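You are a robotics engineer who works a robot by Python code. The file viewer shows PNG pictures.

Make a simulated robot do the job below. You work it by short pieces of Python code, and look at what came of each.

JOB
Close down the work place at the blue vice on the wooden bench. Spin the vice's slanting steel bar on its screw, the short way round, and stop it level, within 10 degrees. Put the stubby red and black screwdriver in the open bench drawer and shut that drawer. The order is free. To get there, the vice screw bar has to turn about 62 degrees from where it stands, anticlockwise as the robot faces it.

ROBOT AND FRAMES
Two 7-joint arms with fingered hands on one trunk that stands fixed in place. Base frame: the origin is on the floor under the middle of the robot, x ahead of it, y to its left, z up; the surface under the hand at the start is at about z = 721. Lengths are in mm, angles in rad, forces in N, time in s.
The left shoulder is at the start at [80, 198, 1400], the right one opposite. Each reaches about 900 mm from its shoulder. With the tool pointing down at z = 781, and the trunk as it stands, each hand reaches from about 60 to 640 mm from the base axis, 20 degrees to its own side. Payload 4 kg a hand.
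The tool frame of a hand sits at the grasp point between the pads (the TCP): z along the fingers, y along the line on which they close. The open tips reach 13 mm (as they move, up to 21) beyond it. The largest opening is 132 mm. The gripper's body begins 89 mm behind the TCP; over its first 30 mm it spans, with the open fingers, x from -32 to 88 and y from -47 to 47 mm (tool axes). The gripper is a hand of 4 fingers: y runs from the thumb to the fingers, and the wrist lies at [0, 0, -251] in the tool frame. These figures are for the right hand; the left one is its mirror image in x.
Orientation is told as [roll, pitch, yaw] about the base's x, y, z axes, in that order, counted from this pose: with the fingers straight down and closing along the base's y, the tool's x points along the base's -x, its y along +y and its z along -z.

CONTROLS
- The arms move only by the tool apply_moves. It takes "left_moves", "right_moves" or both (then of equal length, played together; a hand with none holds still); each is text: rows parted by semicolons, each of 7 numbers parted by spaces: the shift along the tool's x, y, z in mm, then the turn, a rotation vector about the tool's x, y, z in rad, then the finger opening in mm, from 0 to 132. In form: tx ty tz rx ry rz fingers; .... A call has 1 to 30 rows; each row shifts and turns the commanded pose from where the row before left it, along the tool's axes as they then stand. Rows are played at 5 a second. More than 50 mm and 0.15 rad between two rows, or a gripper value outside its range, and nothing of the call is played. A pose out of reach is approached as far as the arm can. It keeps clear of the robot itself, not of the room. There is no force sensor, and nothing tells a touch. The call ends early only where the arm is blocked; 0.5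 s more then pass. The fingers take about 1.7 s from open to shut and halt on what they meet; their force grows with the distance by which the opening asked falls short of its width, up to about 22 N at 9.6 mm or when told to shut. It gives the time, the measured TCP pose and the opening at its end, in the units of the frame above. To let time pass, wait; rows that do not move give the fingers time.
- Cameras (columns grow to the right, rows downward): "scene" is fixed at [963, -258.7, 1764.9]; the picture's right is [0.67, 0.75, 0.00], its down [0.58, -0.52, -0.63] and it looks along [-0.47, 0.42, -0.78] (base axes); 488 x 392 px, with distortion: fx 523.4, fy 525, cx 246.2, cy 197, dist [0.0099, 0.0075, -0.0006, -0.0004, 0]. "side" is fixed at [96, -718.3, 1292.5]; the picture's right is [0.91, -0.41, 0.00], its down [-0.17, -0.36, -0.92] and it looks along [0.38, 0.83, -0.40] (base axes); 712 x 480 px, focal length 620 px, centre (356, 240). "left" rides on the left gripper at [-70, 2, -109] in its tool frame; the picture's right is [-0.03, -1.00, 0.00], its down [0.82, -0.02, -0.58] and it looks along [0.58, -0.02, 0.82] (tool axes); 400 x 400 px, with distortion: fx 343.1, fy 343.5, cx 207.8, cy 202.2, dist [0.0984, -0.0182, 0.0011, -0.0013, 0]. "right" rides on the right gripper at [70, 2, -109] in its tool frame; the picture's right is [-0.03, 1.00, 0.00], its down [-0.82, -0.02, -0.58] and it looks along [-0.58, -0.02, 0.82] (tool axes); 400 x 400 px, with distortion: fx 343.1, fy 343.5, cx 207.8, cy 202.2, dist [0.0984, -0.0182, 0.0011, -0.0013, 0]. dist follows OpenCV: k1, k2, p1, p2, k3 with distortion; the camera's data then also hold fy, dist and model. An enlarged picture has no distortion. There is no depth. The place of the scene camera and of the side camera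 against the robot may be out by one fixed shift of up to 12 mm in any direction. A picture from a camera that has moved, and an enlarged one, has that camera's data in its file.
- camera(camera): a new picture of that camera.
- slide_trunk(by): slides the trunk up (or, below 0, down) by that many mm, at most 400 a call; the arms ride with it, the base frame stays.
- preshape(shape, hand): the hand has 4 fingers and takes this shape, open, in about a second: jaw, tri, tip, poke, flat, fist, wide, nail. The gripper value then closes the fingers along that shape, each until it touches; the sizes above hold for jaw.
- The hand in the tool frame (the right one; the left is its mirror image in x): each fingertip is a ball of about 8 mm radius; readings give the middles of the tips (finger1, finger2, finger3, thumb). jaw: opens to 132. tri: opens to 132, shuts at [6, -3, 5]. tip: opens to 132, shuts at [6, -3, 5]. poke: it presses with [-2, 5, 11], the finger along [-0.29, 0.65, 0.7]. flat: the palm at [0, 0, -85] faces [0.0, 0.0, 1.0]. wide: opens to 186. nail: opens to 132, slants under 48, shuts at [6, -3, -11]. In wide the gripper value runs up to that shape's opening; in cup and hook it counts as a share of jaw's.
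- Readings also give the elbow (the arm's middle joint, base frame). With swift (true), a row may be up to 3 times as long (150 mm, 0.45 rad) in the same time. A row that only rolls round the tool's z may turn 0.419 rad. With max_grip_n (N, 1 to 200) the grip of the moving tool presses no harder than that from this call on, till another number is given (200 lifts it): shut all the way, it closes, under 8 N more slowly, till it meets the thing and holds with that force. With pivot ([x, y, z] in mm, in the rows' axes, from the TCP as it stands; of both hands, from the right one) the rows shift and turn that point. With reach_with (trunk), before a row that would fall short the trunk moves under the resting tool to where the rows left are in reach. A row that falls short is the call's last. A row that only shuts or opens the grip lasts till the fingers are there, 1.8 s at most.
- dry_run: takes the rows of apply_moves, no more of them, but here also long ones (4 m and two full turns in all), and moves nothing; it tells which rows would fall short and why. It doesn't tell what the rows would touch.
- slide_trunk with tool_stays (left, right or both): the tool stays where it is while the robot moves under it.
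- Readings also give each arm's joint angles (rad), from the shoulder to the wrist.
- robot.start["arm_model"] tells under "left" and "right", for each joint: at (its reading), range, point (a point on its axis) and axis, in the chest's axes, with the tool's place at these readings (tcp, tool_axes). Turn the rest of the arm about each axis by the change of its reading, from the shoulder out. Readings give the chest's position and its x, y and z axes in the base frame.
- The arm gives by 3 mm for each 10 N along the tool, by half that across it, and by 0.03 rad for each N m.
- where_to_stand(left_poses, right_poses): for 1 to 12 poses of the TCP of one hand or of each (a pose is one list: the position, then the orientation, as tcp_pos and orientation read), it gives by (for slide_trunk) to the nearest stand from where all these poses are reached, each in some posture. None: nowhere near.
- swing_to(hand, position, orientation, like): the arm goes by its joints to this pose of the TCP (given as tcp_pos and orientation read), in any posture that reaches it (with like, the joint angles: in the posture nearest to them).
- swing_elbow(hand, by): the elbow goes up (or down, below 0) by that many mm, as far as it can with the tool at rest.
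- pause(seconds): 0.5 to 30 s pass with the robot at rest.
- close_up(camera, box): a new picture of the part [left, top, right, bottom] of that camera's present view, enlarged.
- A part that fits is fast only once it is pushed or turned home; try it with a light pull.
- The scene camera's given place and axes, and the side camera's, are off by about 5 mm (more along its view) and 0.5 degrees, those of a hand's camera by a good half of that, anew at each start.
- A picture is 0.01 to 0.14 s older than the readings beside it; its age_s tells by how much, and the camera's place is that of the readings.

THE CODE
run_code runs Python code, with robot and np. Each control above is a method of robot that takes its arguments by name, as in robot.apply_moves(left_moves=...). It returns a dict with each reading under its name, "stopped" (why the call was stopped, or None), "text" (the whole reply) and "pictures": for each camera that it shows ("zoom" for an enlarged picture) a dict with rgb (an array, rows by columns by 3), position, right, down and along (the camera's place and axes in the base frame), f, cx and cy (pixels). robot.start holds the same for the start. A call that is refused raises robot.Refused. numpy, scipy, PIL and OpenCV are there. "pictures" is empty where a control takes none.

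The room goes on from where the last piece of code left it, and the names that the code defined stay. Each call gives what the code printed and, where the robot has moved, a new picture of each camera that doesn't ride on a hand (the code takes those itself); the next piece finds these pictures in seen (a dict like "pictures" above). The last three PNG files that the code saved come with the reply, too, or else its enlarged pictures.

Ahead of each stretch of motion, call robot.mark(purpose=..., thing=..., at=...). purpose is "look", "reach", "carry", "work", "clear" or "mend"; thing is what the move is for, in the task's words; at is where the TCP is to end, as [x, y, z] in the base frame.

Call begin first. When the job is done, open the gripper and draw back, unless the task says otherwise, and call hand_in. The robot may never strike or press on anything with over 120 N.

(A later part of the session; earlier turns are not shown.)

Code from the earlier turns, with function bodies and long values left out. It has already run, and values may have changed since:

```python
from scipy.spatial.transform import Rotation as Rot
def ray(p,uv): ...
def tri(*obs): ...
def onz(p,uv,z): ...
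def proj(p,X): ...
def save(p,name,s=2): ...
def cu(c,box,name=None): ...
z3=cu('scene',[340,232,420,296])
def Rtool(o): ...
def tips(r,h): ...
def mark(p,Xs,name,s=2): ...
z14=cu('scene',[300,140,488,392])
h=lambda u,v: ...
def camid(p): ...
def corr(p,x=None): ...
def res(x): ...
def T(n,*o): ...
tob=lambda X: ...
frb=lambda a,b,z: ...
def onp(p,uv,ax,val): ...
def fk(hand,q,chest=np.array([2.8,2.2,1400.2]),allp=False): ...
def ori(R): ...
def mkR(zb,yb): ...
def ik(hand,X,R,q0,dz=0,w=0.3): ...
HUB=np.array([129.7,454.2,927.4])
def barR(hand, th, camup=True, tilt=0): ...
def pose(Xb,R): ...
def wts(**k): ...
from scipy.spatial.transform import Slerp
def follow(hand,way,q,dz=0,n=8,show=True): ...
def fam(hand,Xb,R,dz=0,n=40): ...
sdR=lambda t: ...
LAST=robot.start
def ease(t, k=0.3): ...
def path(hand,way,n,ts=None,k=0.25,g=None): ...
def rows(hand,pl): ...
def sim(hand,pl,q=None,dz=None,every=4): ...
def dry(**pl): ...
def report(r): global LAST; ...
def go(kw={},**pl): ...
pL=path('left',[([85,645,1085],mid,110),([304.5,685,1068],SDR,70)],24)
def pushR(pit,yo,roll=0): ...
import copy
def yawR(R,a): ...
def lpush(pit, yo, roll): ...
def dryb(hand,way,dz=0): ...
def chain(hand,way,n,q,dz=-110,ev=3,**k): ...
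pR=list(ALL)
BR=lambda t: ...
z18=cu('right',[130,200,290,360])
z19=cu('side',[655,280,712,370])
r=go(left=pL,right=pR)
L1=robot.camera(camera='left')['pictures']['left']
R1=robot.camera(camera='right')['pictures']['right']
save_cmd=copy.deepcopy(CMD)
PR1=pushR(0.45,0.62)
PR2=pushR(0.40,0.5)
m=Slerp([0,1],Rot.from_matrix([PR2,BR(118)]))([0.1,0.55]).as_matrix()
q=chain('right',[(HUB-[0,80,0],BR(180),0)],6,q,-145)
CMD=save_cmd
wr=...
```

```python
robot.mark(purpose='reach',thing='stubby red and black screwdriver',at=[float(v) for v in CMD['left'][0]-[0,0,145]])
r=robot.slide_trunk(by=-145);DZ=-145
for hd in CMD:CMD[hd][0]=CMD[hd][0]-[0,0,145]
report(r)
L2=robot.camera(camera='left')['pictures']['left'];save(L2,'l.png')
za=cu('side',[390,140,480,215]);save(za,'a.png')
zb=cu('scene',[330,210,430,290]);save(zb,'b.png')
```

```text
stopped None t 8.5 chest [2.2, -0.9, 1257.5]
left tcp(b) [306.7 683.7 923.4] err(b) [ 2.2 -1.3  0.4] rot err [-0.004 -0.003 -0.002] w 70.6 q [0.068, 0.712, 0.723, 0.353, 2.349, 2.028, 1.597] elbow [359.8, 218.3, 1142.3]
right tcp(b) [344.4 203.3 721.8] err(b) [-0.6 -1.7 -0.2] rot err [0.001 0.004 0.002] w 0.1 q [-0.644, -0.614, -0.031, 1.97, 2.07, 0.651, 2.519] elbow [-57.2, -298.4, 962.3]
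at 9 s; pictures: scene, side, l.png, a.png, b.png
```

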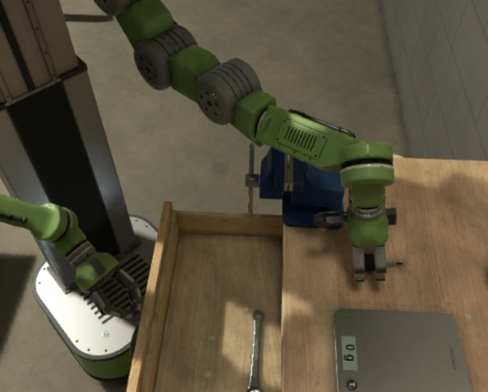

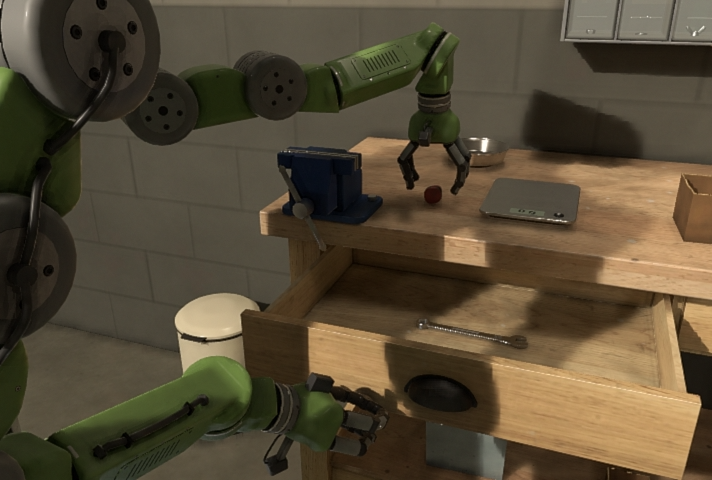

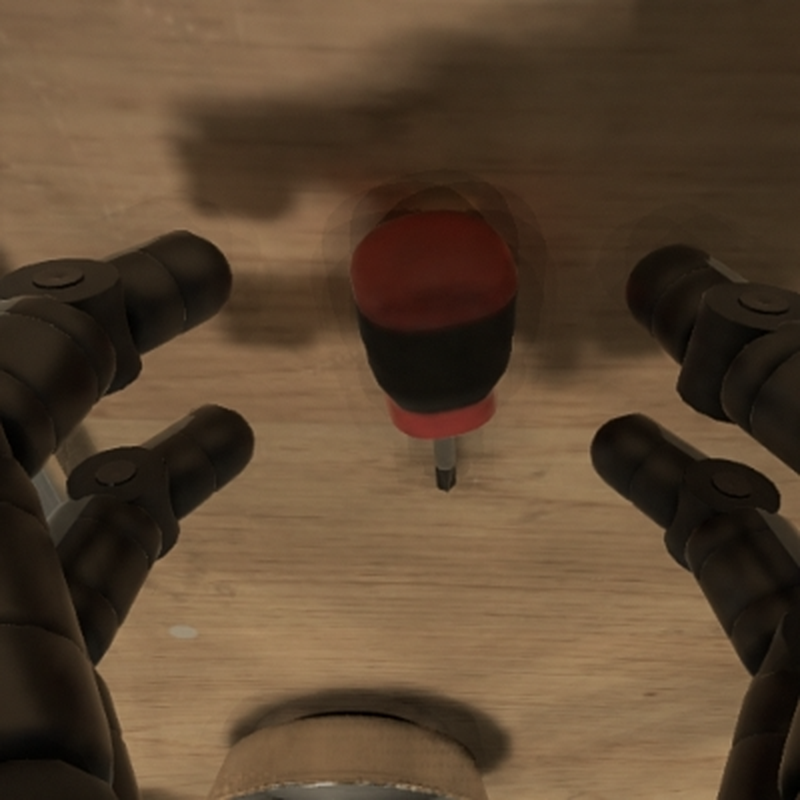

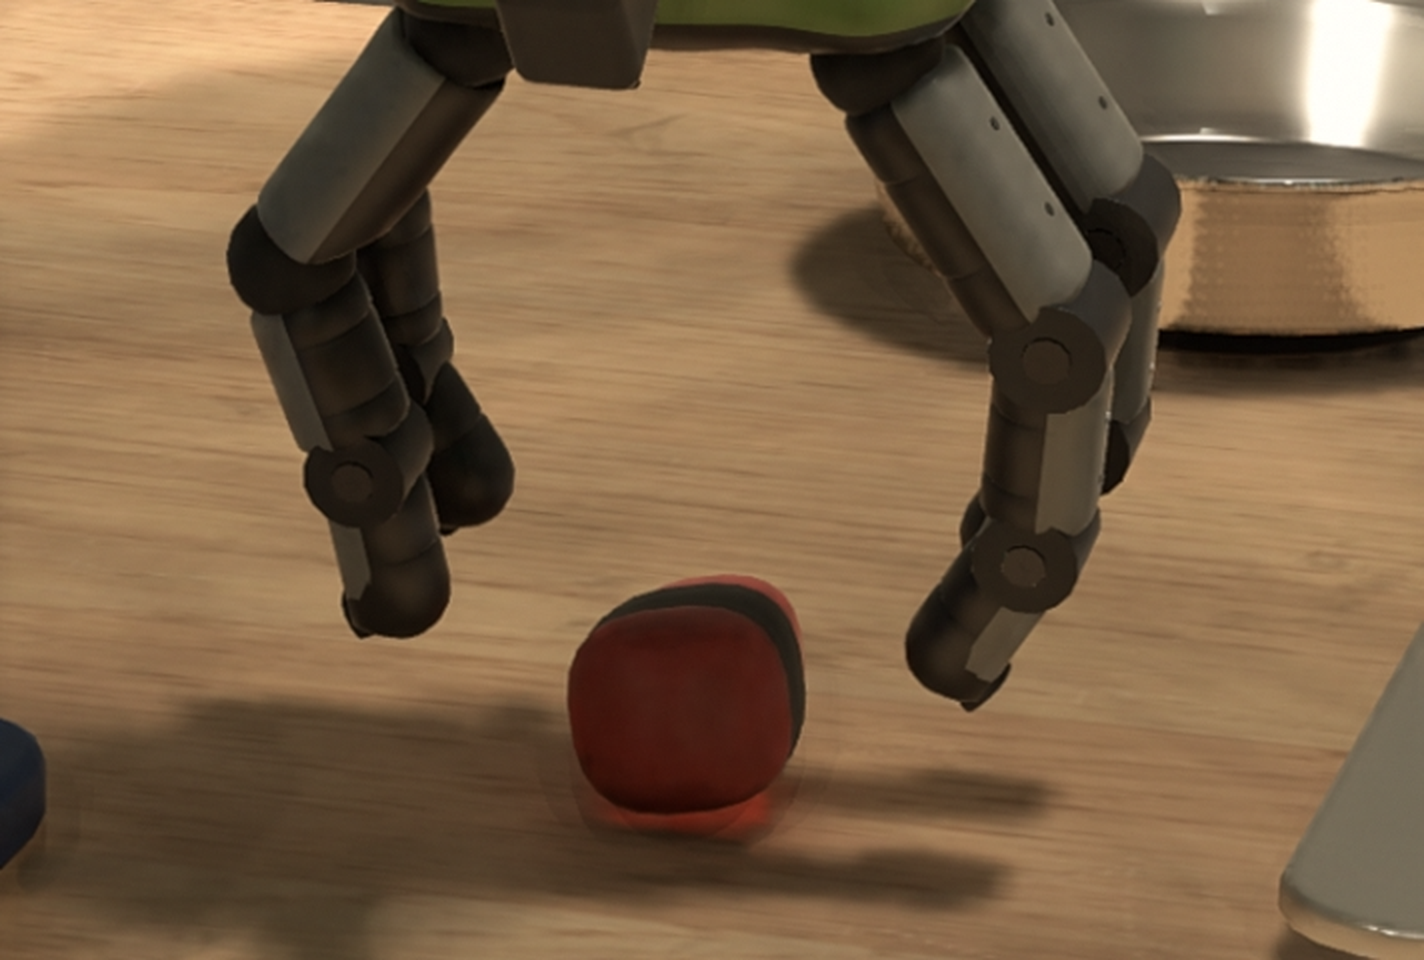

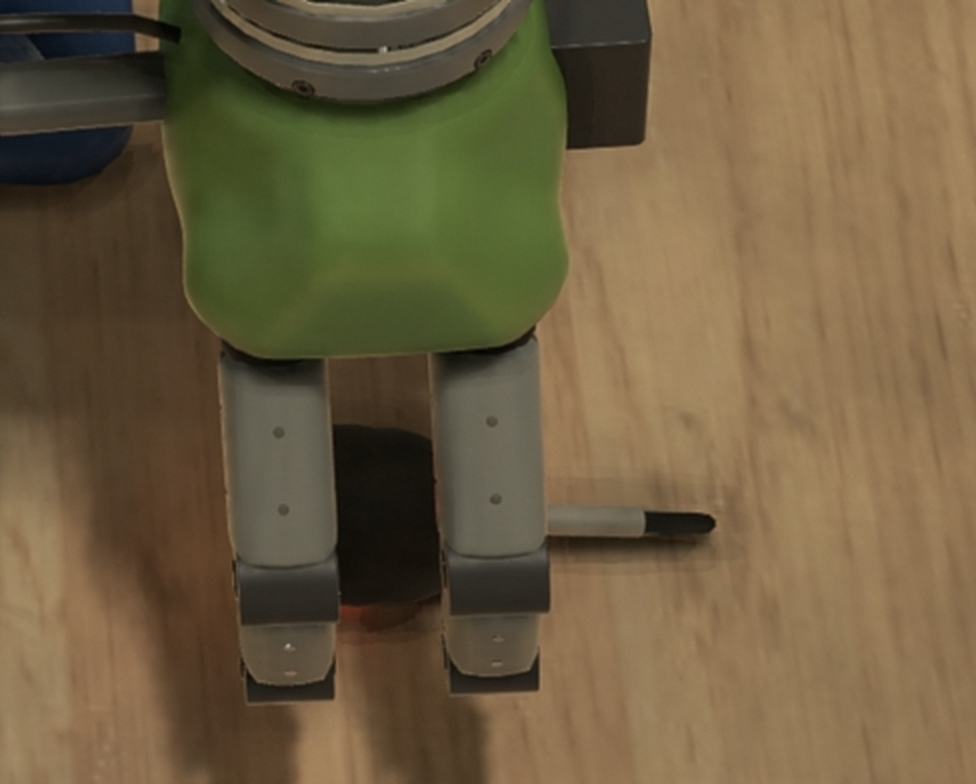

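```python
print(tob(T('tip',(L1,h(436,237)),(L2,h(446,490)))))
print(tob(T('benchspot',(L1,h(246,390)),(L2,h(182,632)),(z14,h(896,547)))))
print([np.round(onp(L2,h(*uv),2,898),1) for uv in[(351,272),(519,275),(388,405),(496,403)]])
tl2=tips(LAST,'left');print([np.round(tob(X),1) for X in tl2]);print([(proj(corr(za),X)+.5)*2 for X in tl2],[(proj(corr(zb),X)+.5)*2 for X in tl2])
print([np.round(onp(z3,uv,2,z),1) for uv,z in[((94,190),900),((128,187),899),((200,187),897),((228,190),896),((245,190),896),((268,191),895)]])
```

```text
tip [749.032 334.74  887.012] [0.2, 0.2]
[295.341 765.423 887.012]
benchspot [893.723 334.076 883.714] [1.7, 0.3, 1.4]
[398.441 866.944 883.714]
[array([320.5, 677.6, 898. ]), array([285.3, 677.3, 898. ]), array([313., 717., 898.]), array([286. , 715.5, 898. ])]
[array([349.6, 666.7, 915. ]), array([349.5, 702.5, 922.3]), array([264.1, 702. , 921.2]), array([264.2, 667.4, 915.1])]
[array([963.472, 656.606]), array([1015.988,  539.272]), array([473.307, 492.513]), array([412.03 , 596.325])] [array([284.292, 668.226]), array([480.748, 656.914]), array([431.416, 287.782]), array([253.132, 298.039])]
[array([307. , 665.6, 900. ]), array([304.7, 676.7, 899. ]), array([302.3, 700.1, 897. ]), array([302.4, 709.2, 896. ]), array([302.1, 714.6, 896. ]), array([301.5, 722.1, 895. ])]
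at 9 s; pictures: none, as the robot has not moved
```

```python
GR=yawR(sdR(0.10),0.08)
p=path('left',[([300,696.5,901.5],GR,56)],5);p.append((p[-1][0],p[-1][1],0))
robot.mark(purpose='reach',thing='stubby red and black screwdriver',at=[float(v) for v in p[-1][0]])
r=go(dict(max_grip_n=15),left=p);print(r['left_fingertips'])
L3=robot.camera(camera='left')['pictures']['left'];save(L3,'l.png')
za=cu('side',[390,150,480,215]);save(za,'a.png',1)
```

```text
left max step [6.612 0.03 ]
stopped None t 11.4 chest [2.4, -0.7, 1257.5]
left tcp(b) [300.3 695.8 902.5] err(b) [ 0.3 -0.7  1. ] rot err [ 0.002  0.004 -0.002] w 30.1 q [0.103, 0.881, 0.504, 0.3, 2.423, 1.969, 1.681] elbow [380.8, 229.3, 1155.4]
right tcp(b) [346.  203.8 722. ] err(b) [ 1.  -1.2  0. ] rot err [0.001 0.004 0.002] w 0.1 q [-0.644, -0.613, -0.031, 1.969, 2.068, 0.649, 2.52] elbow [-57.2, -298.4, 962.3]
[[-18.0, 26.5, 5.4], [18.5, 21.2, 5.0], [18.1, -18.6, 6.5], [-18.2, -24.1, 4.8]]
at 11 s; pictures: scene, side, l.png, a.png
```

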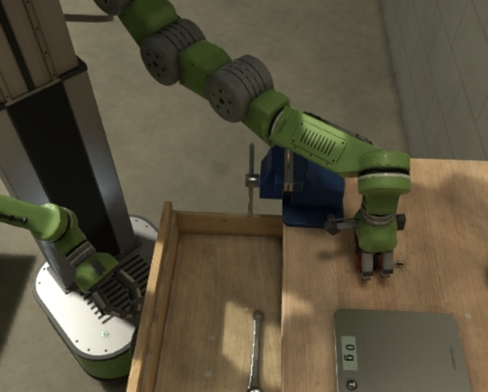

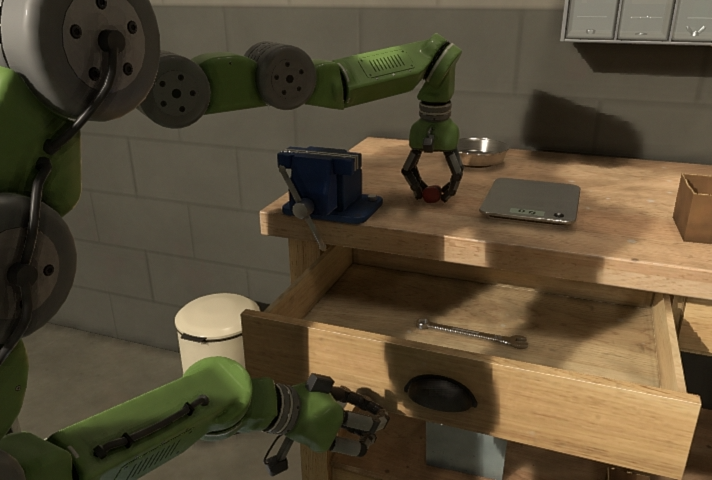

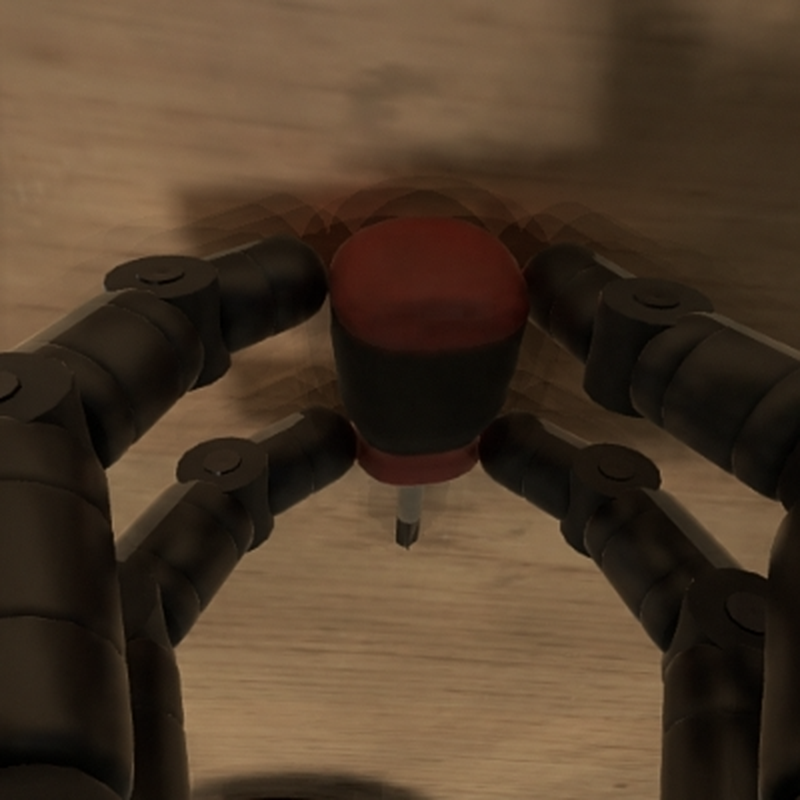

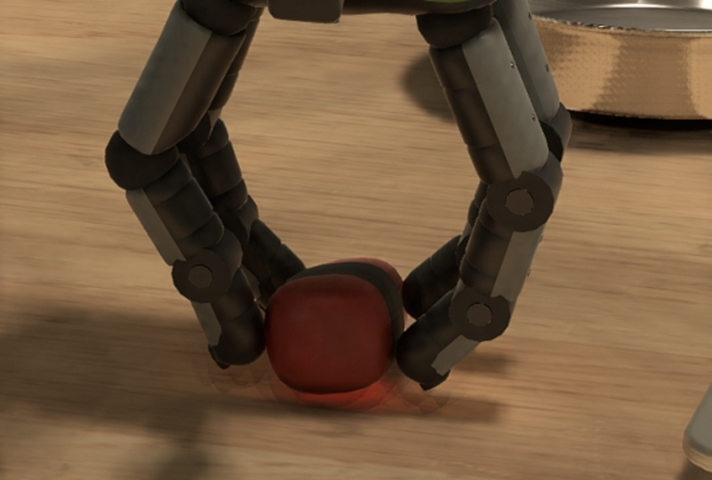

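```python
DR=yawR(sdR(0.10),-0.25)
m=Slerp([0,1],Rot.from_matrix([GR,DR]))([0.03,0.3,0.65,0.95]).as_matrix()
p=path('left',[([303,688,935],m[0],0),([315,590,962],m[1],0),([308,450,920],m[2],0),([292,402,810],m[3],0),([290,398,741],DR,0)],24,k=0.3)
print([np.round(tob(x[0])).astype(int).tolist() for x in p]);sim('left',p);dry(left=p)
```

```text
[[300, 696, 904], [301, 695, 910], [301, 693, 920], [303, 689, 932], [305, 680, 945], [307, 663, 955], [311, 638, 961], [314, 605, 962], [316, 572, 961], [316, 541, 958], [315, 512, 953], [313, 486, 944], [310, 463, 931], [307, 444, 913], [302, 428, 891], [298, 416, 865], [295, 407, 837], [292, 402, 811], [291, 400, 790], [290, 399, 772], [290, 398, 758], [290, 398, 749], [290, 398, 743], [290, 398, 741]]
3 [303. 689. 932.] e 0.0 dq 0.05 [0.1  0.88 0.58 0.27 2.38 2.05 1.64] [[379, 227, 1167], [481, 237, 1148], [684, 257, 1182]]
7 [314. 605. 962.] e 0.0 dq 0.15 [-0.01  0.52  1.07  0.3   2.23  2.3   1.51] [[331, 195, 1150], [435, 193, 1147], [632, 190, 1213]]
11 [313. 486. 944.] e 0.0 dq 0.11 [-0.19  0.05  1.46  0.44  2.14  2.42  1.5 ] [[255, 165, 1114], [357, 145, 1117], [546, 108, 1194]]
15 [298. 416. 865.] e 0.0 dq 0.07 [-0.31 -0.29  1.45  0.7   2.24  2.27  1.63] [[196, 162, 1061], [295, 131, 1055], [484, 71, 1115]]
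19 [290. 399. 772.] e 0.0 dq 0.05 [-0.33 -0.33  1.23  0.78  2.41  1.99  1.79] [[175, 166, 1021], [271, 133, 997], [466, 65, 1022]]
23 [290. 398. 741.] e 0.0 dq 0.01 [-0.33 -0.3   1.14  0.77  2.46  1.89  1.84] [[175, 166, 1011], [269, 133, 980], [465, 65, 991]]
left max step [32.933  0.029]
every row is in reach
left fingertips at the last pose, as now bent (base frame): [[485.0, 45.0, 735.0], [514.0, 67.0, 738.0], [493.0, 102.0, 737.0], [459.0, 88.0, 735.0]]
at 11 s; pictures: scene, side
```

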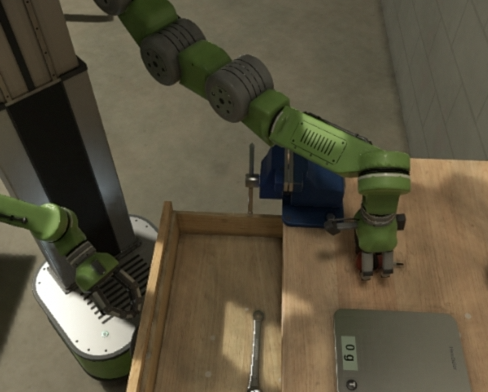

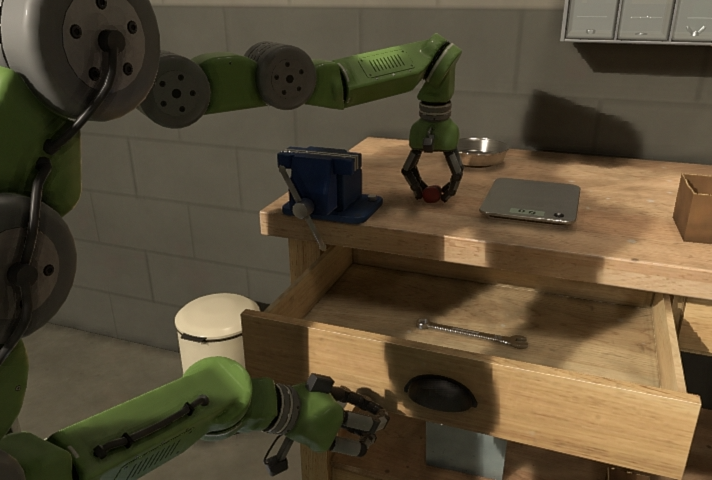

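```python
robot.mark(purpose='carry',thing='stubby red and black screwdriver into the open drawer',at=[float(v) for v in p[-1][0]])
r=go(left=p);print(r['left_fingertips'])
L4=robot.camera(camera='left')['pictures']['left'];save(L4,'l.png')
za=cu('side',[320,270,430,345]);save(za,'a.png',1)
```

```text
left max step [32.933  0.029]
stopped None t 16.5 chest [0.4, -0.0, 1256.0]
left tcp(b) [291.  397.2 743. ] err(b) [ 1.  -0.8  2. ] rot err [-0.004 -0.002 -0.001] w 28.0 q [-0.333, -0.264, 1.035, 0.895, 2.431, 1.953, 1.798] elbow [176.3, 165.1, 999.6]
right tcp(b) [345.8 203.3 722.1] err(b) [ 0.8 -1.7  0.1] rot err [0.002 0.003 0.001] w 0.1 q [-0.642, -0.609, -0.033, 1.963, 2.07, 0.646, 2.52] elbow [-52.3, -295.3, 966.2]
[[-17.8, 24.8, 4.3], [17.7, 19.0, 5.0], [18.1, -16.8, 3.7], [-17.3, -20.5, 5.7]]
at 17 s; pictures: scene, side, l.png, a.png
```

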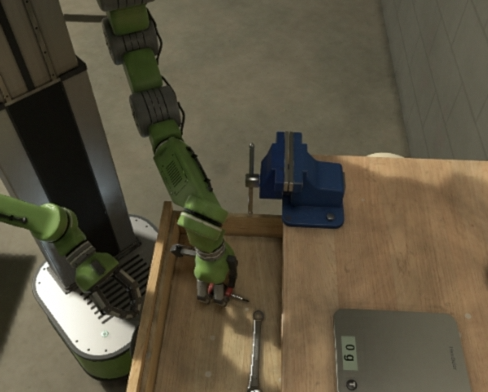

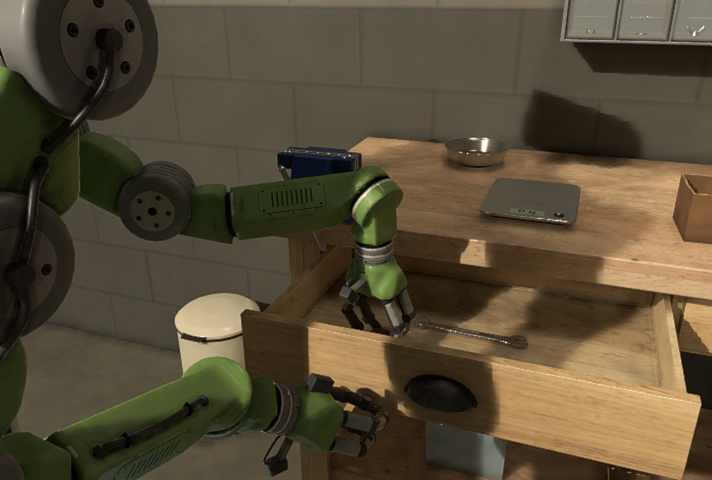

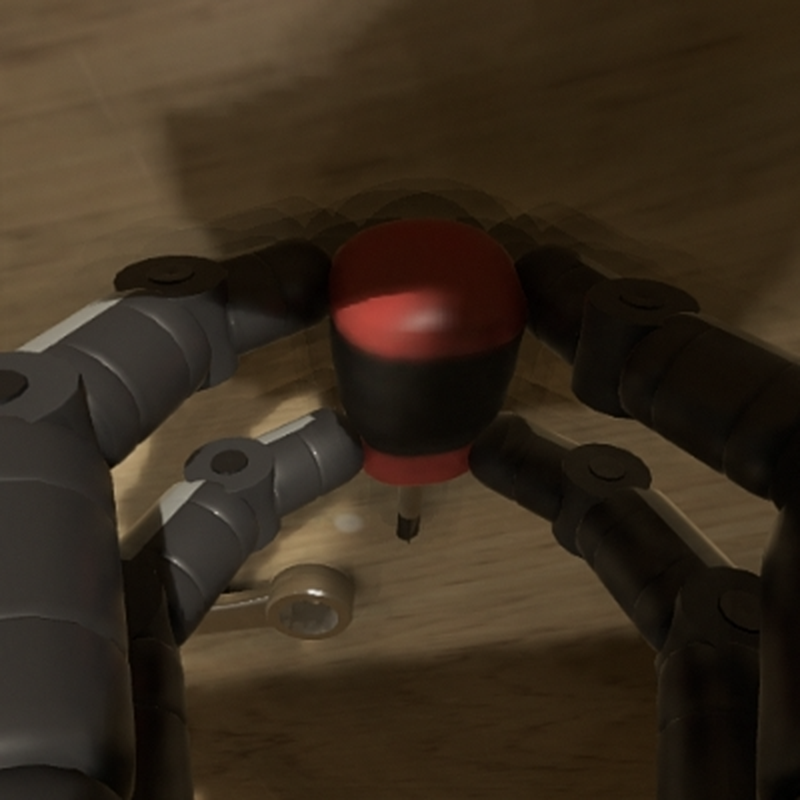

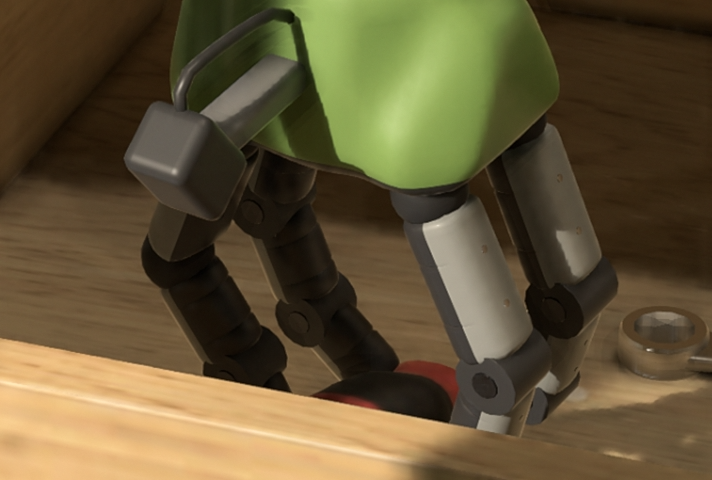

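```python
X0=CMD['left'][0]-[0,0,2.5]
p0=[(X0,DR,0),(X0,DR,0),(X0,DR,58)]
sv=copy.deepcopy(CMD);CMD['left']=[X0,DR,58]
PK=yawR(sdR(0.35),0.15)
m=Slerp([0,1],Rot.from_matrix([DR,PK]))([0.02,0.3,0.7]).as_matrix()
p1=path('left',[([290,399,810],m[0],62),([278,408,970],m[1],70),([195,470,1075],m[2],70),([70,560,1085],PK,70)],20)
CMD=sv
print([np.round(tob(x[0])).astype(int).tolist() for x in p1]);sim('left',p1);dry(left=p0+p1)
```

```text
[[290, 398, 742], [290, 398, 753], [290, 399, 770], [290, 399, 795], [290, 399, 828], [291, 399, 864], [290, 399, 900], [286, 402, 935], [278, 408, 969], [265, 418, 1001], [246, 432, 1030], [224, 448, 1054], [199, 467, 1073], [172, 487, 1084], [144, 507, 1089], [118, 526, 1089], [97, 541, 1088], [82, 551, 1086], [73, 558, 1085], [70, 560, 1085]]
3 [290. 399. 795.] e 0.0 dq 0.08 [-0.33 -0.31  1.19  0.9   2.33  2.13  1.7 ] [[176, 166, 1016], [273, 132, 1002], [465, 65, 1045]]
7 [286. 402. 935.] e 0.0 dq 0.12 [-0.35 -0.37  1.63  0.75  2.    2.52  1.49] [[184, 160, 1083], [281, 124, 1094], [457, 59, 1184]]
9 [ 265.  418. 1001.] e 10.8 dq 0.16 [-0.33 -0.35  1.66  0.89  1.64  2.86  1.18] [[188, 162, 1089], [283, 130, 1118], [441, 77, 1240]]
10 [ 246.  432. 1030.] e 27.0 dq 0.13 [-0.29 -0.4   1.66  1.03  1.6   2.86  1.15] [[180, 168, 1083], [274, 140, 1120], [424, 95, 1255]]
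11 [ 224.  448. 1054.] e 39.0 dq 0.12 [-0.25 -0.45  1.66  1.15  1.56  2.86  1.11] [[173, 175, 1078], [265, 152, 1122], [407, 116, 1268]]
12 [ 199.  467. 1073.] e 46.2 dq 0.10 [-0.19 -0.5   1.66  1.25  1.52  2.86  1.05] [[167, 182, 1074], [257, 165, 1123], [393, 139, 1278]]
13 [ 172.  487. 1084.] e 48.6 dq 0.08 [-0.11 -0.53  1.66  1.32  1.51  2.86  0.99] [[163, 190, 1072], [252, 180, 1124], [384, 165, 1284]]
14 [ 144.  507. 1089.] e 47.1 dq 0.09 [-0.02 -0.54  1.66  1.35  1.51  2.86  0.93] [[160, 197, 1071], [249, 195, 1125], [378, 192, 1288]]
15 [ 118.  526. 1089.] e 43.2 dq 0.09 [ 0.07 -0.54  1.66  1.37  1.52  2.86  0.87] [[160, 204, 1070], [248, 210, 1126], [374, 218, 1290]]
16 [  97.  541. 1088.] e 38.9 dq 0.07 [ 0.14 -0.54  1.66  1.36  1.53  2.86  0.83] [[161, 210, 1071], [248, 222, 1127], [373, 240, 1291]]
17 [  82.  551. 1086.] e 35.3 dq 0.05 [ 0.19 -0.52  1.66  1.35  1.55  2.86  0.8 ] [[162, 215, 1072], [248, 232, 1127], [373, 256, 1292]]
18 [  73.  558. 1085.] e 33.0 dq 0.03 [ 0.23 -0.51  1.66  1.34  1.55  2.86  0.78] [[163, 218, 1073], [249, 237, 1128], [373, 266, 1292]]
19 [  70.  560. 1085.] e 32.2 dq 0.01 [ 0.24 -0.51  1.66  1.33  1.56  2.86  0.78] [[163, 219, 1073], [249, 239, 1128], [373, 269, 1292]]
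left max step [36.858  0.047]
left hand would fall short: row 13, 14, 15, 16, 17 (row 13: joint 3, 6 at its end (1 is at the shoulder); short by 22.0 mm and 0.017 rad; the last pose is in reach with the trunk moved by 100.0 mm; with reach_with the robot looks for a place from which the rows are in reach)
left fingertips at the last pose, as now bent (base frame): [[456.0, 319.0, 1076.0], [472.0, 350.0, 1087.0], [443.0, 371.0, 1088.0], [419.0, 346.0, 1075.0]]
at 17 s; pictures: scene, side
```

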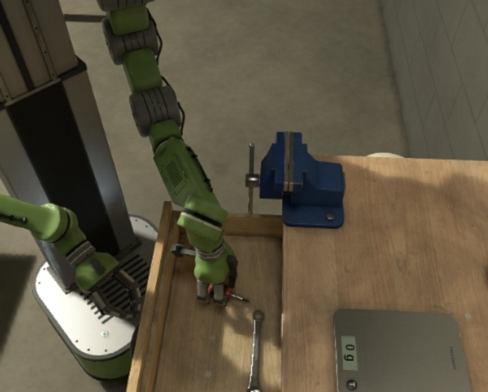

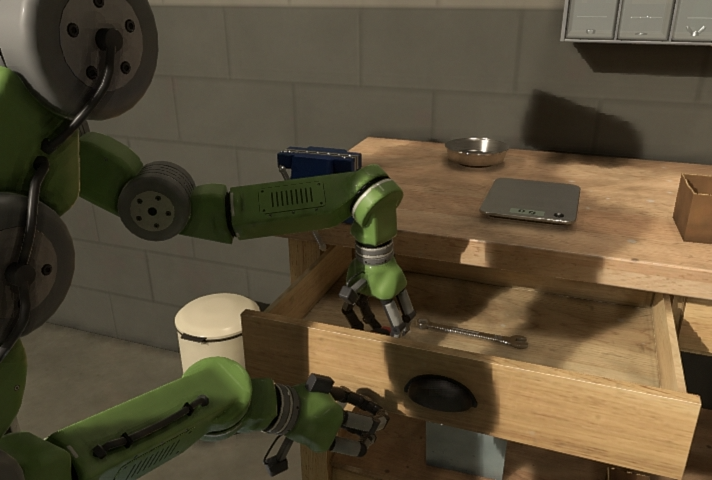

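```python
sv=copy.deepcopy(CMD);CMD['left']=[X0,DR,58]
PK=yawR(sdR(0.6),-0.35)
m=Slerp([0,1],Rot.from_matrix([DR,PK]))([0.02,0.35,0.75]).as_matrix()
p1=path('left',[([290,400,810],m[0],62),([295,440,960],m[1],70),([262,550,1070],m[2],70),([195,660,1100],PK,70)],19)
CMD=sv
print([np.round(tob(x[0])).astype(int).tolist() for x in p1]);sim('left',p1);dry(left=p0+p1)
```

```text
[[290, 398, 742], [290, 398, 754], [290, 398, 773], [290, 399, 800], [291, 402, 834], [293, 408, 870], [295, 417, 906], [295, 430, 940], [294, 447, 972], [291, 469, 1002], [284, 494, 1029], [275, 521, 1052], [262, 550, 1070], [246, 580, 1083], [229, 609, 1091], [214, 631, 1095], [204, 647, 1098], [197, 657, 1100], [195, 660, 1100]]
3 [290. 399. 800.] e 0.0 dq 0.08 [-0.33 -0.31  1.2   0.91  2.32  2.14  1.69] [[175, 166, 1018], [273, 132, 1004], [464, 65, 1050]]
7 [295. 430. 940.] e 0.0 dq 0.08 [-0.33 -0.34  1.57  0.82  2.05  2.4   1.43] [[187, 162, 1075], [285, 128, 1088], [459, 68, 1184]]
11 [ 275.  521. 1052.] e 0.0 dq 0.07 [-0.18 -0.19  1.66  0.81  1.92  2.46  1.13] [[216, 174, 1109], [312, 157, 1145], [467, 129, 1280]]
15 [ 214.  631. 1095.] e 0.0 dq 0.06 [ 0.1  -0.08  1.59  0.85  2.12  2.29  0.98] [[236, 215, 1115], [330, 224, 1159], [474, 239, 1307]]
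18 [ 195.  660. 1100.] e 0.0 dq 0.01 [ 0.18 -0.04  1.55  0.86  2.2   2.23  0.96] [[240, 228, 1114], [333, 245, 1159], [475, 270, 1307]]
left max step [37.331  0.051]
every row is in reach
left fingertips at the last pose, as now bent (base frame): [[603.0, 302.0, 1087.0], [629.0, 319.0, 1107.0], [613.0, 351.0, 1107.0], [585.0, 343.0, 1086.0]]
at 17 s; pictures: scene, side
```

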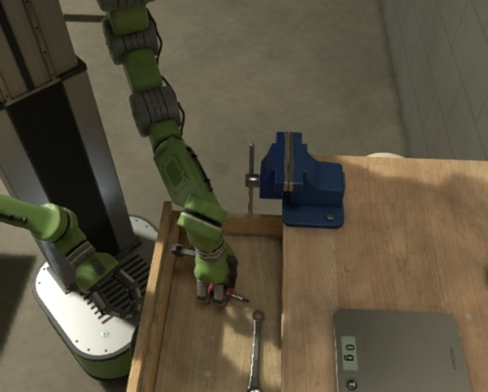

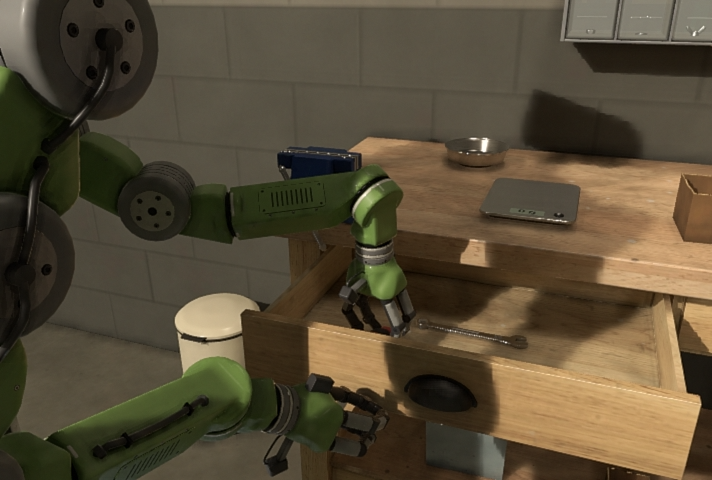

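```python
robot.mark(purpose='carry',thing='stubby red and black screwdriver onto the drawer floor',at=[float(v) for v in X0])
r=go(left=p0[:1])
robot.mark(purpose='clear',thing='stubby red and black screwdriver',at=[float(v) for v in p1[-1][0]])
r=go(left=p0[2:]+p1)
za=cu('scene',[160,230,310,350]);save(za,'a.png',1)
R2=robot.camera(camera='right')['pictures']['right'];save(R2,'r.png',1)
```

```text
left max step [2.5 0. ]
stopped None t 16.9 chest [0.0, -0.2, 1256.0]
left tcp(b) [291.2 397.2 742.6] err(b) [ 1.2 -0.8  4.1] rot err [-0.    -0.005 -0.002] w 28.0 q [-0.333, -0.264, 1.033, 0.897, 2.433, 1.95, 1.799] elbow [173.1, 164.0, 998.5]
right tcp(b) [345.6 204.3 721.9] err(b) [ 0.6 -0.7 -0.1] rot err [0.002 0.004 0.003] w 0.1 q [-0.642, -0.609, -0.033, 1.963, 2.068, 0.646, 2.52] elbow [-52.3, -295.3, 966.2]
left max step [37.331  0.051]
stopped None t 22.4 chest [1.6, 0.6, 1255.1]
left tcp(b) [ 196.5  660.1 1100.7] err(b) [1.5 0.1 0.7] rot err [0.002 0.005 0.001] w 68.4 q [0.175, 0.026, 1.412, 0.997, 2.112, 2.342, 0.876] elbow [251.1, 228.7, 1101.9]
right tcp(b) [344.1 204.3 720.6] err(b) [-0.9 -0.7 -1.4] rot err [-0.     0.006  0.002] w 0.1 q [-0.642, -0.611, -0.033, 1.972, 2.073, 0.651, 2.513] elbow [-53.8, -298.7, 962.4]
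at 22 s; pictures: scene, side, a.png, r.png
```

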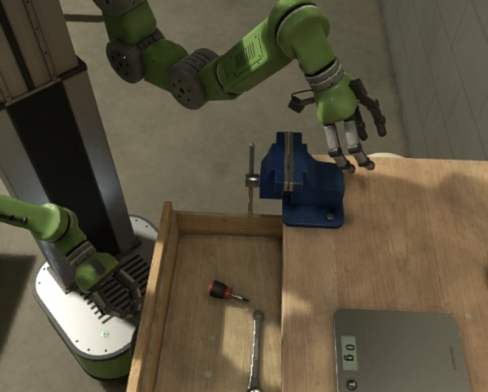

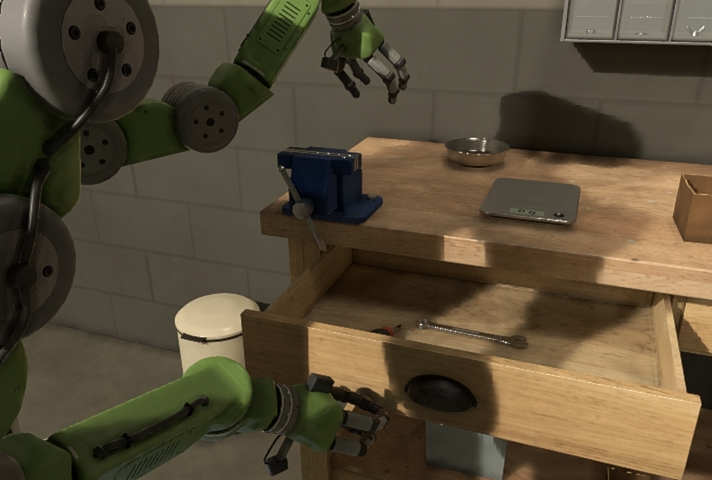

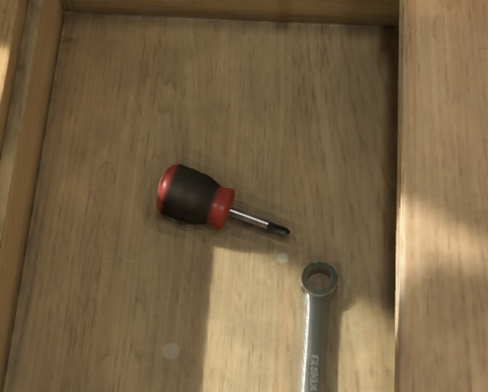

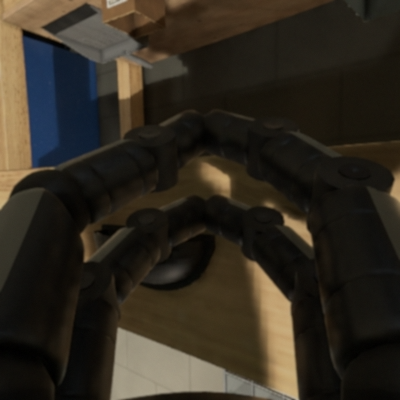

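```python
PR1=pushR(0.47,0.62);PR2=pushR(0.40,0.5)
sl=Slerp([0,1],Rot.from_matrix([PR1,PR2]))
p=[(frb(345,211,728),Slerp([0,1],Rot.from_matrix([CMD['right'][1],PR1]))(0.35).as_matrix(),0),(frb(345,221,735),Slerp([0,1],Rot.from_matrix([CMD['right'][1],PR1]))(0.75).as_matrix(),0),(frb(345,231,738),PR1,0)]
st=np.array([10,14,18,21,22,22,22,22,22,22,22,22,21,18,15,12,8,4.]);bs=231+np.cumsum(st)*(548-231)/st.sum()
p+=[(frb(345,b,738),sl(min(1,(b-231)/317)).as_matrix(),0) for b in bs]
sim('right',p);dry(right=p)
```

```text
3 [345. 241. 738.] e 0.0 dq 0.02 [-0.65 -0.55 -0.03  1.93  2.01  0.6   2.56] [[-38, -286, 951], [32, -233, 895], [193, -111, 851]]
7 [345. 316. 738.] e 0.0 dq 0.06 [-0.67 -0.36 -0.    1.78  2.06  0.63  2.47] [[14, -249, 928], [85, -192, 878], [246, -64, 848]]
11 [345. 404. 738.] e 0.0 dq 0.06 [-0.69 -0.12 -0.    1.56  2.08  0.61  2.45] [[77, -199, 917], [148, -140, 869], [307, -10, 843]]
15 [345. 491. 738.] e 0.0 dq 0.08 [-0.7   0.16 -0.05  1.28  2.02  0.55  2.55] [[143, -144, 927], [212, -87, 875], [369, 44, 839]]
19 [345. 544. 738.] e 0.0 dq 0.04 [-0.7   0.37 -0.11  1.06  1.88  0.48  2.72] [[186, -107, 946], [252, -52, 887], [406, 77, 836]]
20 [345. 548. 738.] e 0.0 dq 0.02 [-0.7   0.38 -0.11  1.04  1.87  0.48  2.74] [[190, -104, 948], [255, -49, 888], [409, 80, 836]]
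right max step [22.     0.036]
every row is in reach
right fingertips at the last pose, as now bent (base frame): [[627.0, 149.0, 720.0], [640.0, 153.0, 753.0], [643.0, 143.0, 753.0], [629.0, 140.0, 720.0]]
at 22 s; pictures: scene, side
```

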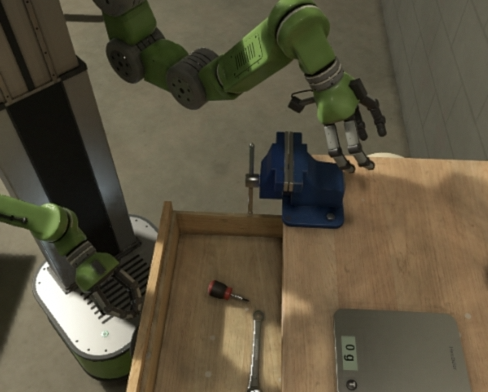

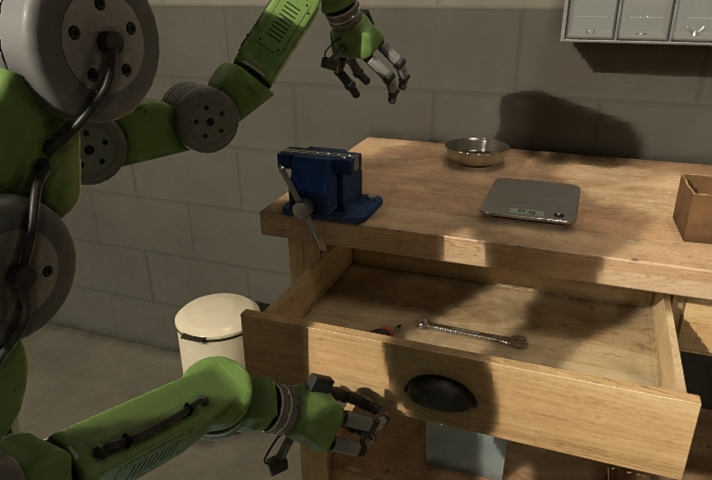

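```python
robot.mark(purpose='work',thing='bench drawer: push it shut',at=[float(v) for v in p[-1][0]])
r=go(right=p);print(r['right_fingertips'],[np.round(tob(X),1) for X in tips(r,'right')])
za=cu('side',[400,230,560,340]);save(za,'a.png',2)
zb=cu('side',[600,270,712,370]);save(zb,'b.png',2)
R3=robot.camera(camera='right')['pictures']['right'];save(R3,'r.png',2)
```

```text
right max step [22.     0.036]
stopped None t 27.1 chest [2.7, 0.9, 1254.9]
left tcp(b) [ 196.2  660.  1100.7] err(b) [ 1.2 -0.   0.7] rot err [0.002 0.005 0.001] w 68.4 q [0.175, 0.021, 1.415, 1.0, 2.11, 2.344, 0.874] elbow [251.2, 226.6, 1100.5]
right tcp(b) [344.4 542.9 735. ] err(b) [-0.6 -5.1 -3. ] rot err [-0.007  0.008 -0.006] w 0.1 q [-0.703, 0.356, -0.087, 1.052, 1.887, 0.494, 2.716] elbow [186.9, -108.6, 945.7]
[[18.5, 6.4, 5.3], [-17.9, -1.0, 1.9], [-18.3, -10.2, 5.5], [18.2, -5.0, 5.9]] [array([337.6, 543.8, 715.9]), array([349.7, 550.2, 750.7]), array([359.4, 548.7, 749.6]), array([347.9, 538.9, 715.9])]
at 27 s; pictures: scene, side, a.png, b.png, r.png
```

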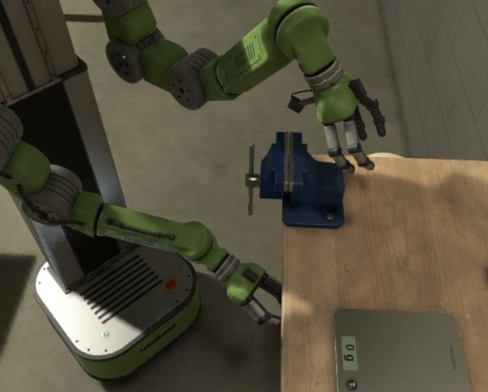

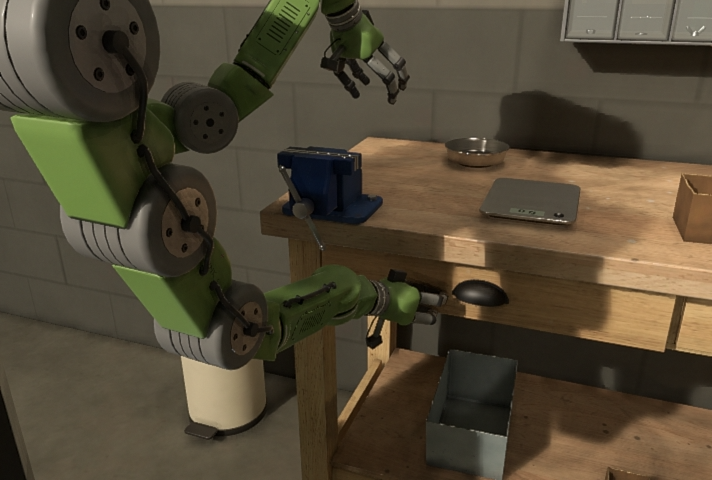

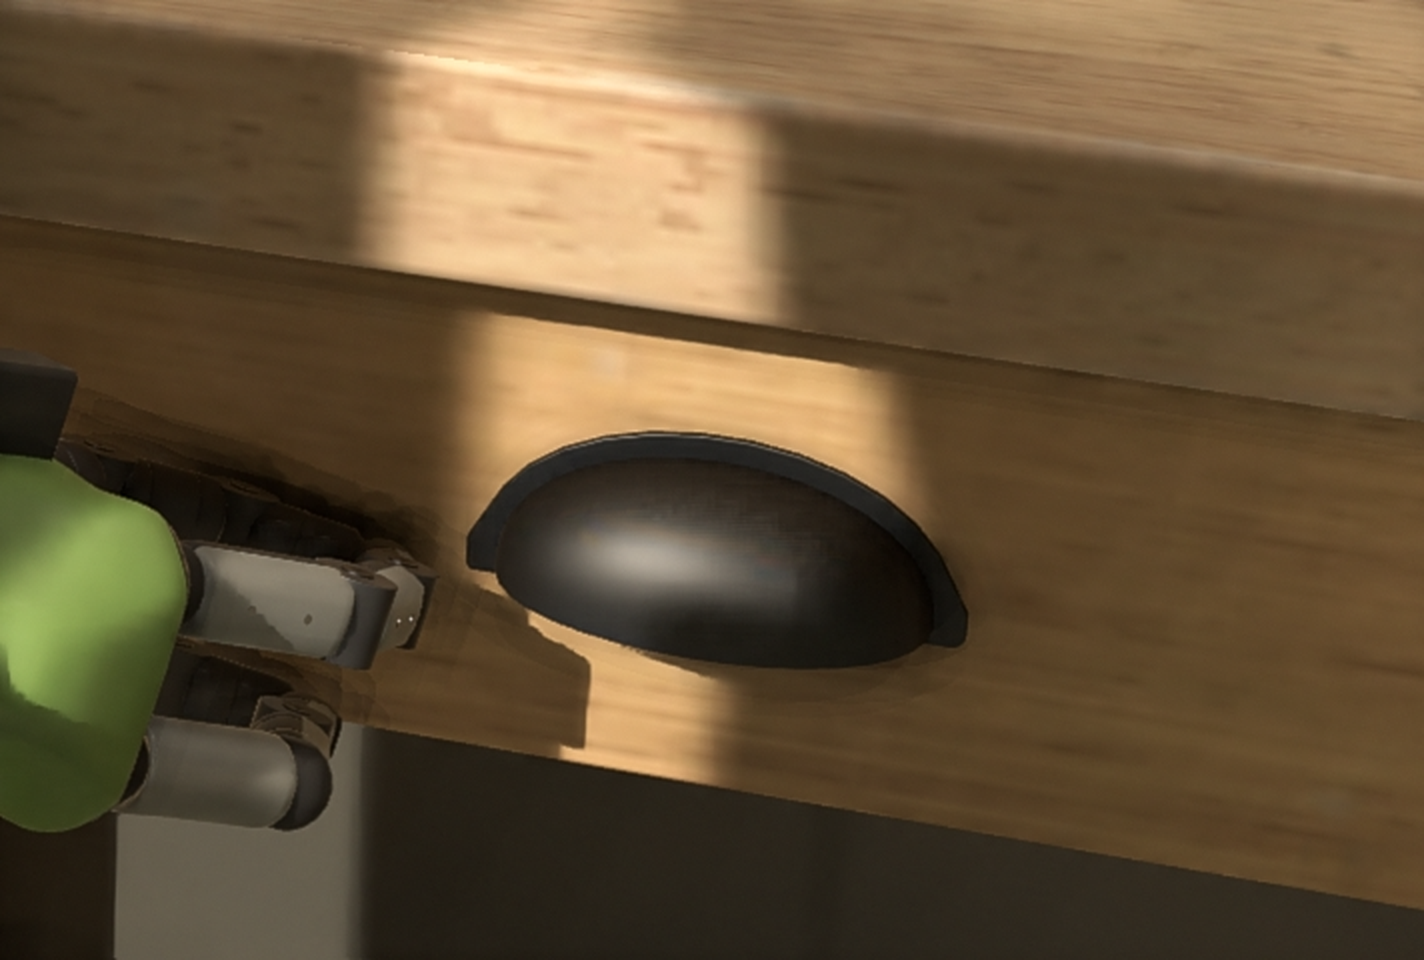

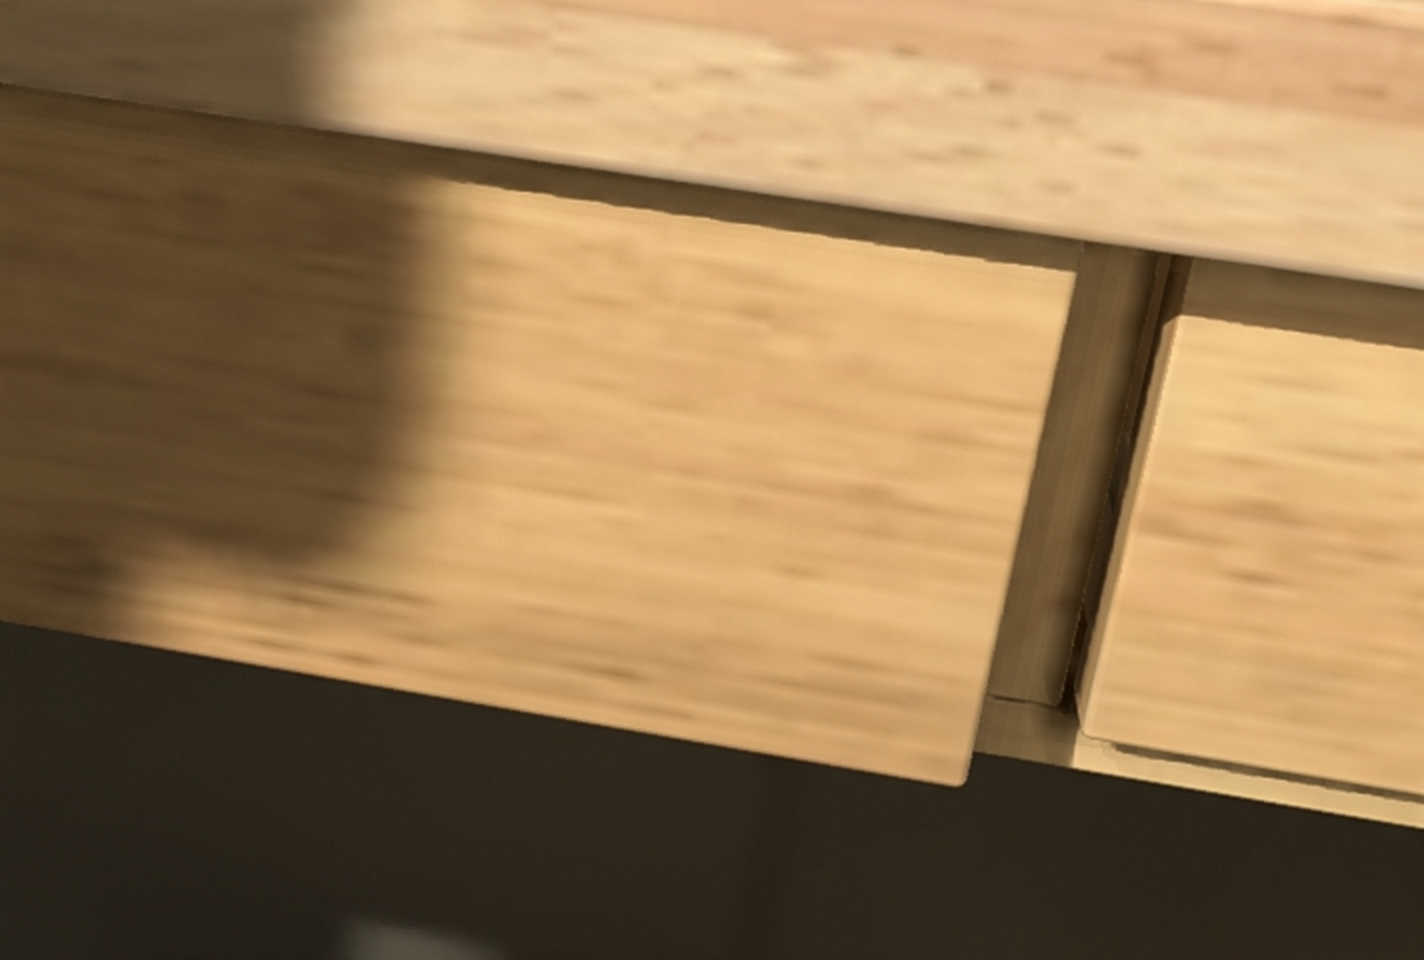

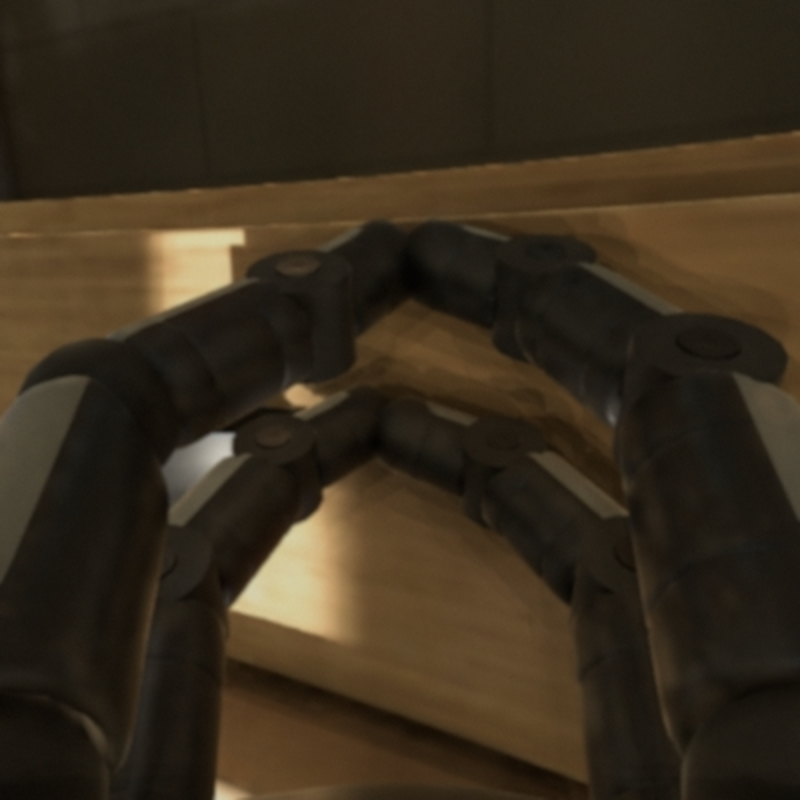

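```python
print('ours',onp(zb,h(964,786),2,709),'neighbour',onp(zb,h(1088,737),2,709),onp(zb,h(1420,792),2,709),'rail',onp(zb,h(1070,767),2,702))
print('handle',onp(za,h(470,568),2,750.4),onp(za,h(964,645),2,750.7))
```

```text
ours [741.07  556.519 709.   ] neighbour [762.813 580.74  709.   ] [815.356 581.058 709.   ] rail [761.195 581.319 702.   ]
handle [377.177 559.096 750.4  ] [480.134 559.637 750.7  ]
at 27 s; pictures: none, as the robot has not moved
```

```python
p=[(frb(345,b,738),PR2,0) for b in(554,562,569,573.5,576)]
robot.mark(purpose='work',thing='bench drawer: push it home',at=[float(v) for v in p[-1][0]])
r=go(right=p);print(r['right_fingertips'],[np.round(tob(X),1) for X in tips(r,'right')])
zb=cu('side',[600,270,712,370]);save(zb,'b.png',2)
za=cu('side',[350,220,520,350]);save(za,'a.png',1)
```

```text
right max step [8. 0.]
stopped None t 28.4 chest [0.9, -0.5, 1256.1]
left tcp(b) [ 197.6  656.9 1102.4] err(b) [ 2.6 -3.1  2.4] rot err [0.004 0.005 0.   ] w 68.4 q [0.175, 0.023, 1.414, 1.0, 2.112, 2.344, 0.876] elbow [251.2, 226.6, 1100.5]
right tcp(b) [345.  567.2 733.9] err(b) [ 0.  -8.8 -4.1] rot err [-0.001  0.007 -0.011] w 0.1 q [-0.709, 0.494, -0.138, 0.899, 1.74, 0.476, 2.89] elbow [207.5, -84.5, 963.3]
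[[18.0, 4.8, 5.4], [-18.4, 0.1, 0.6], [-18.3, -10.2, 5.5], [18.0, -4.9, 3.3]] [array([339.7, 567.7, 715.3]), array([348.8, 574. , 750.6]), array([360. , 572.8, 748.5]), array([347.2, 561.3, 716. ])]
at 28 s; pictures: scene, side, b.png, a.png
```

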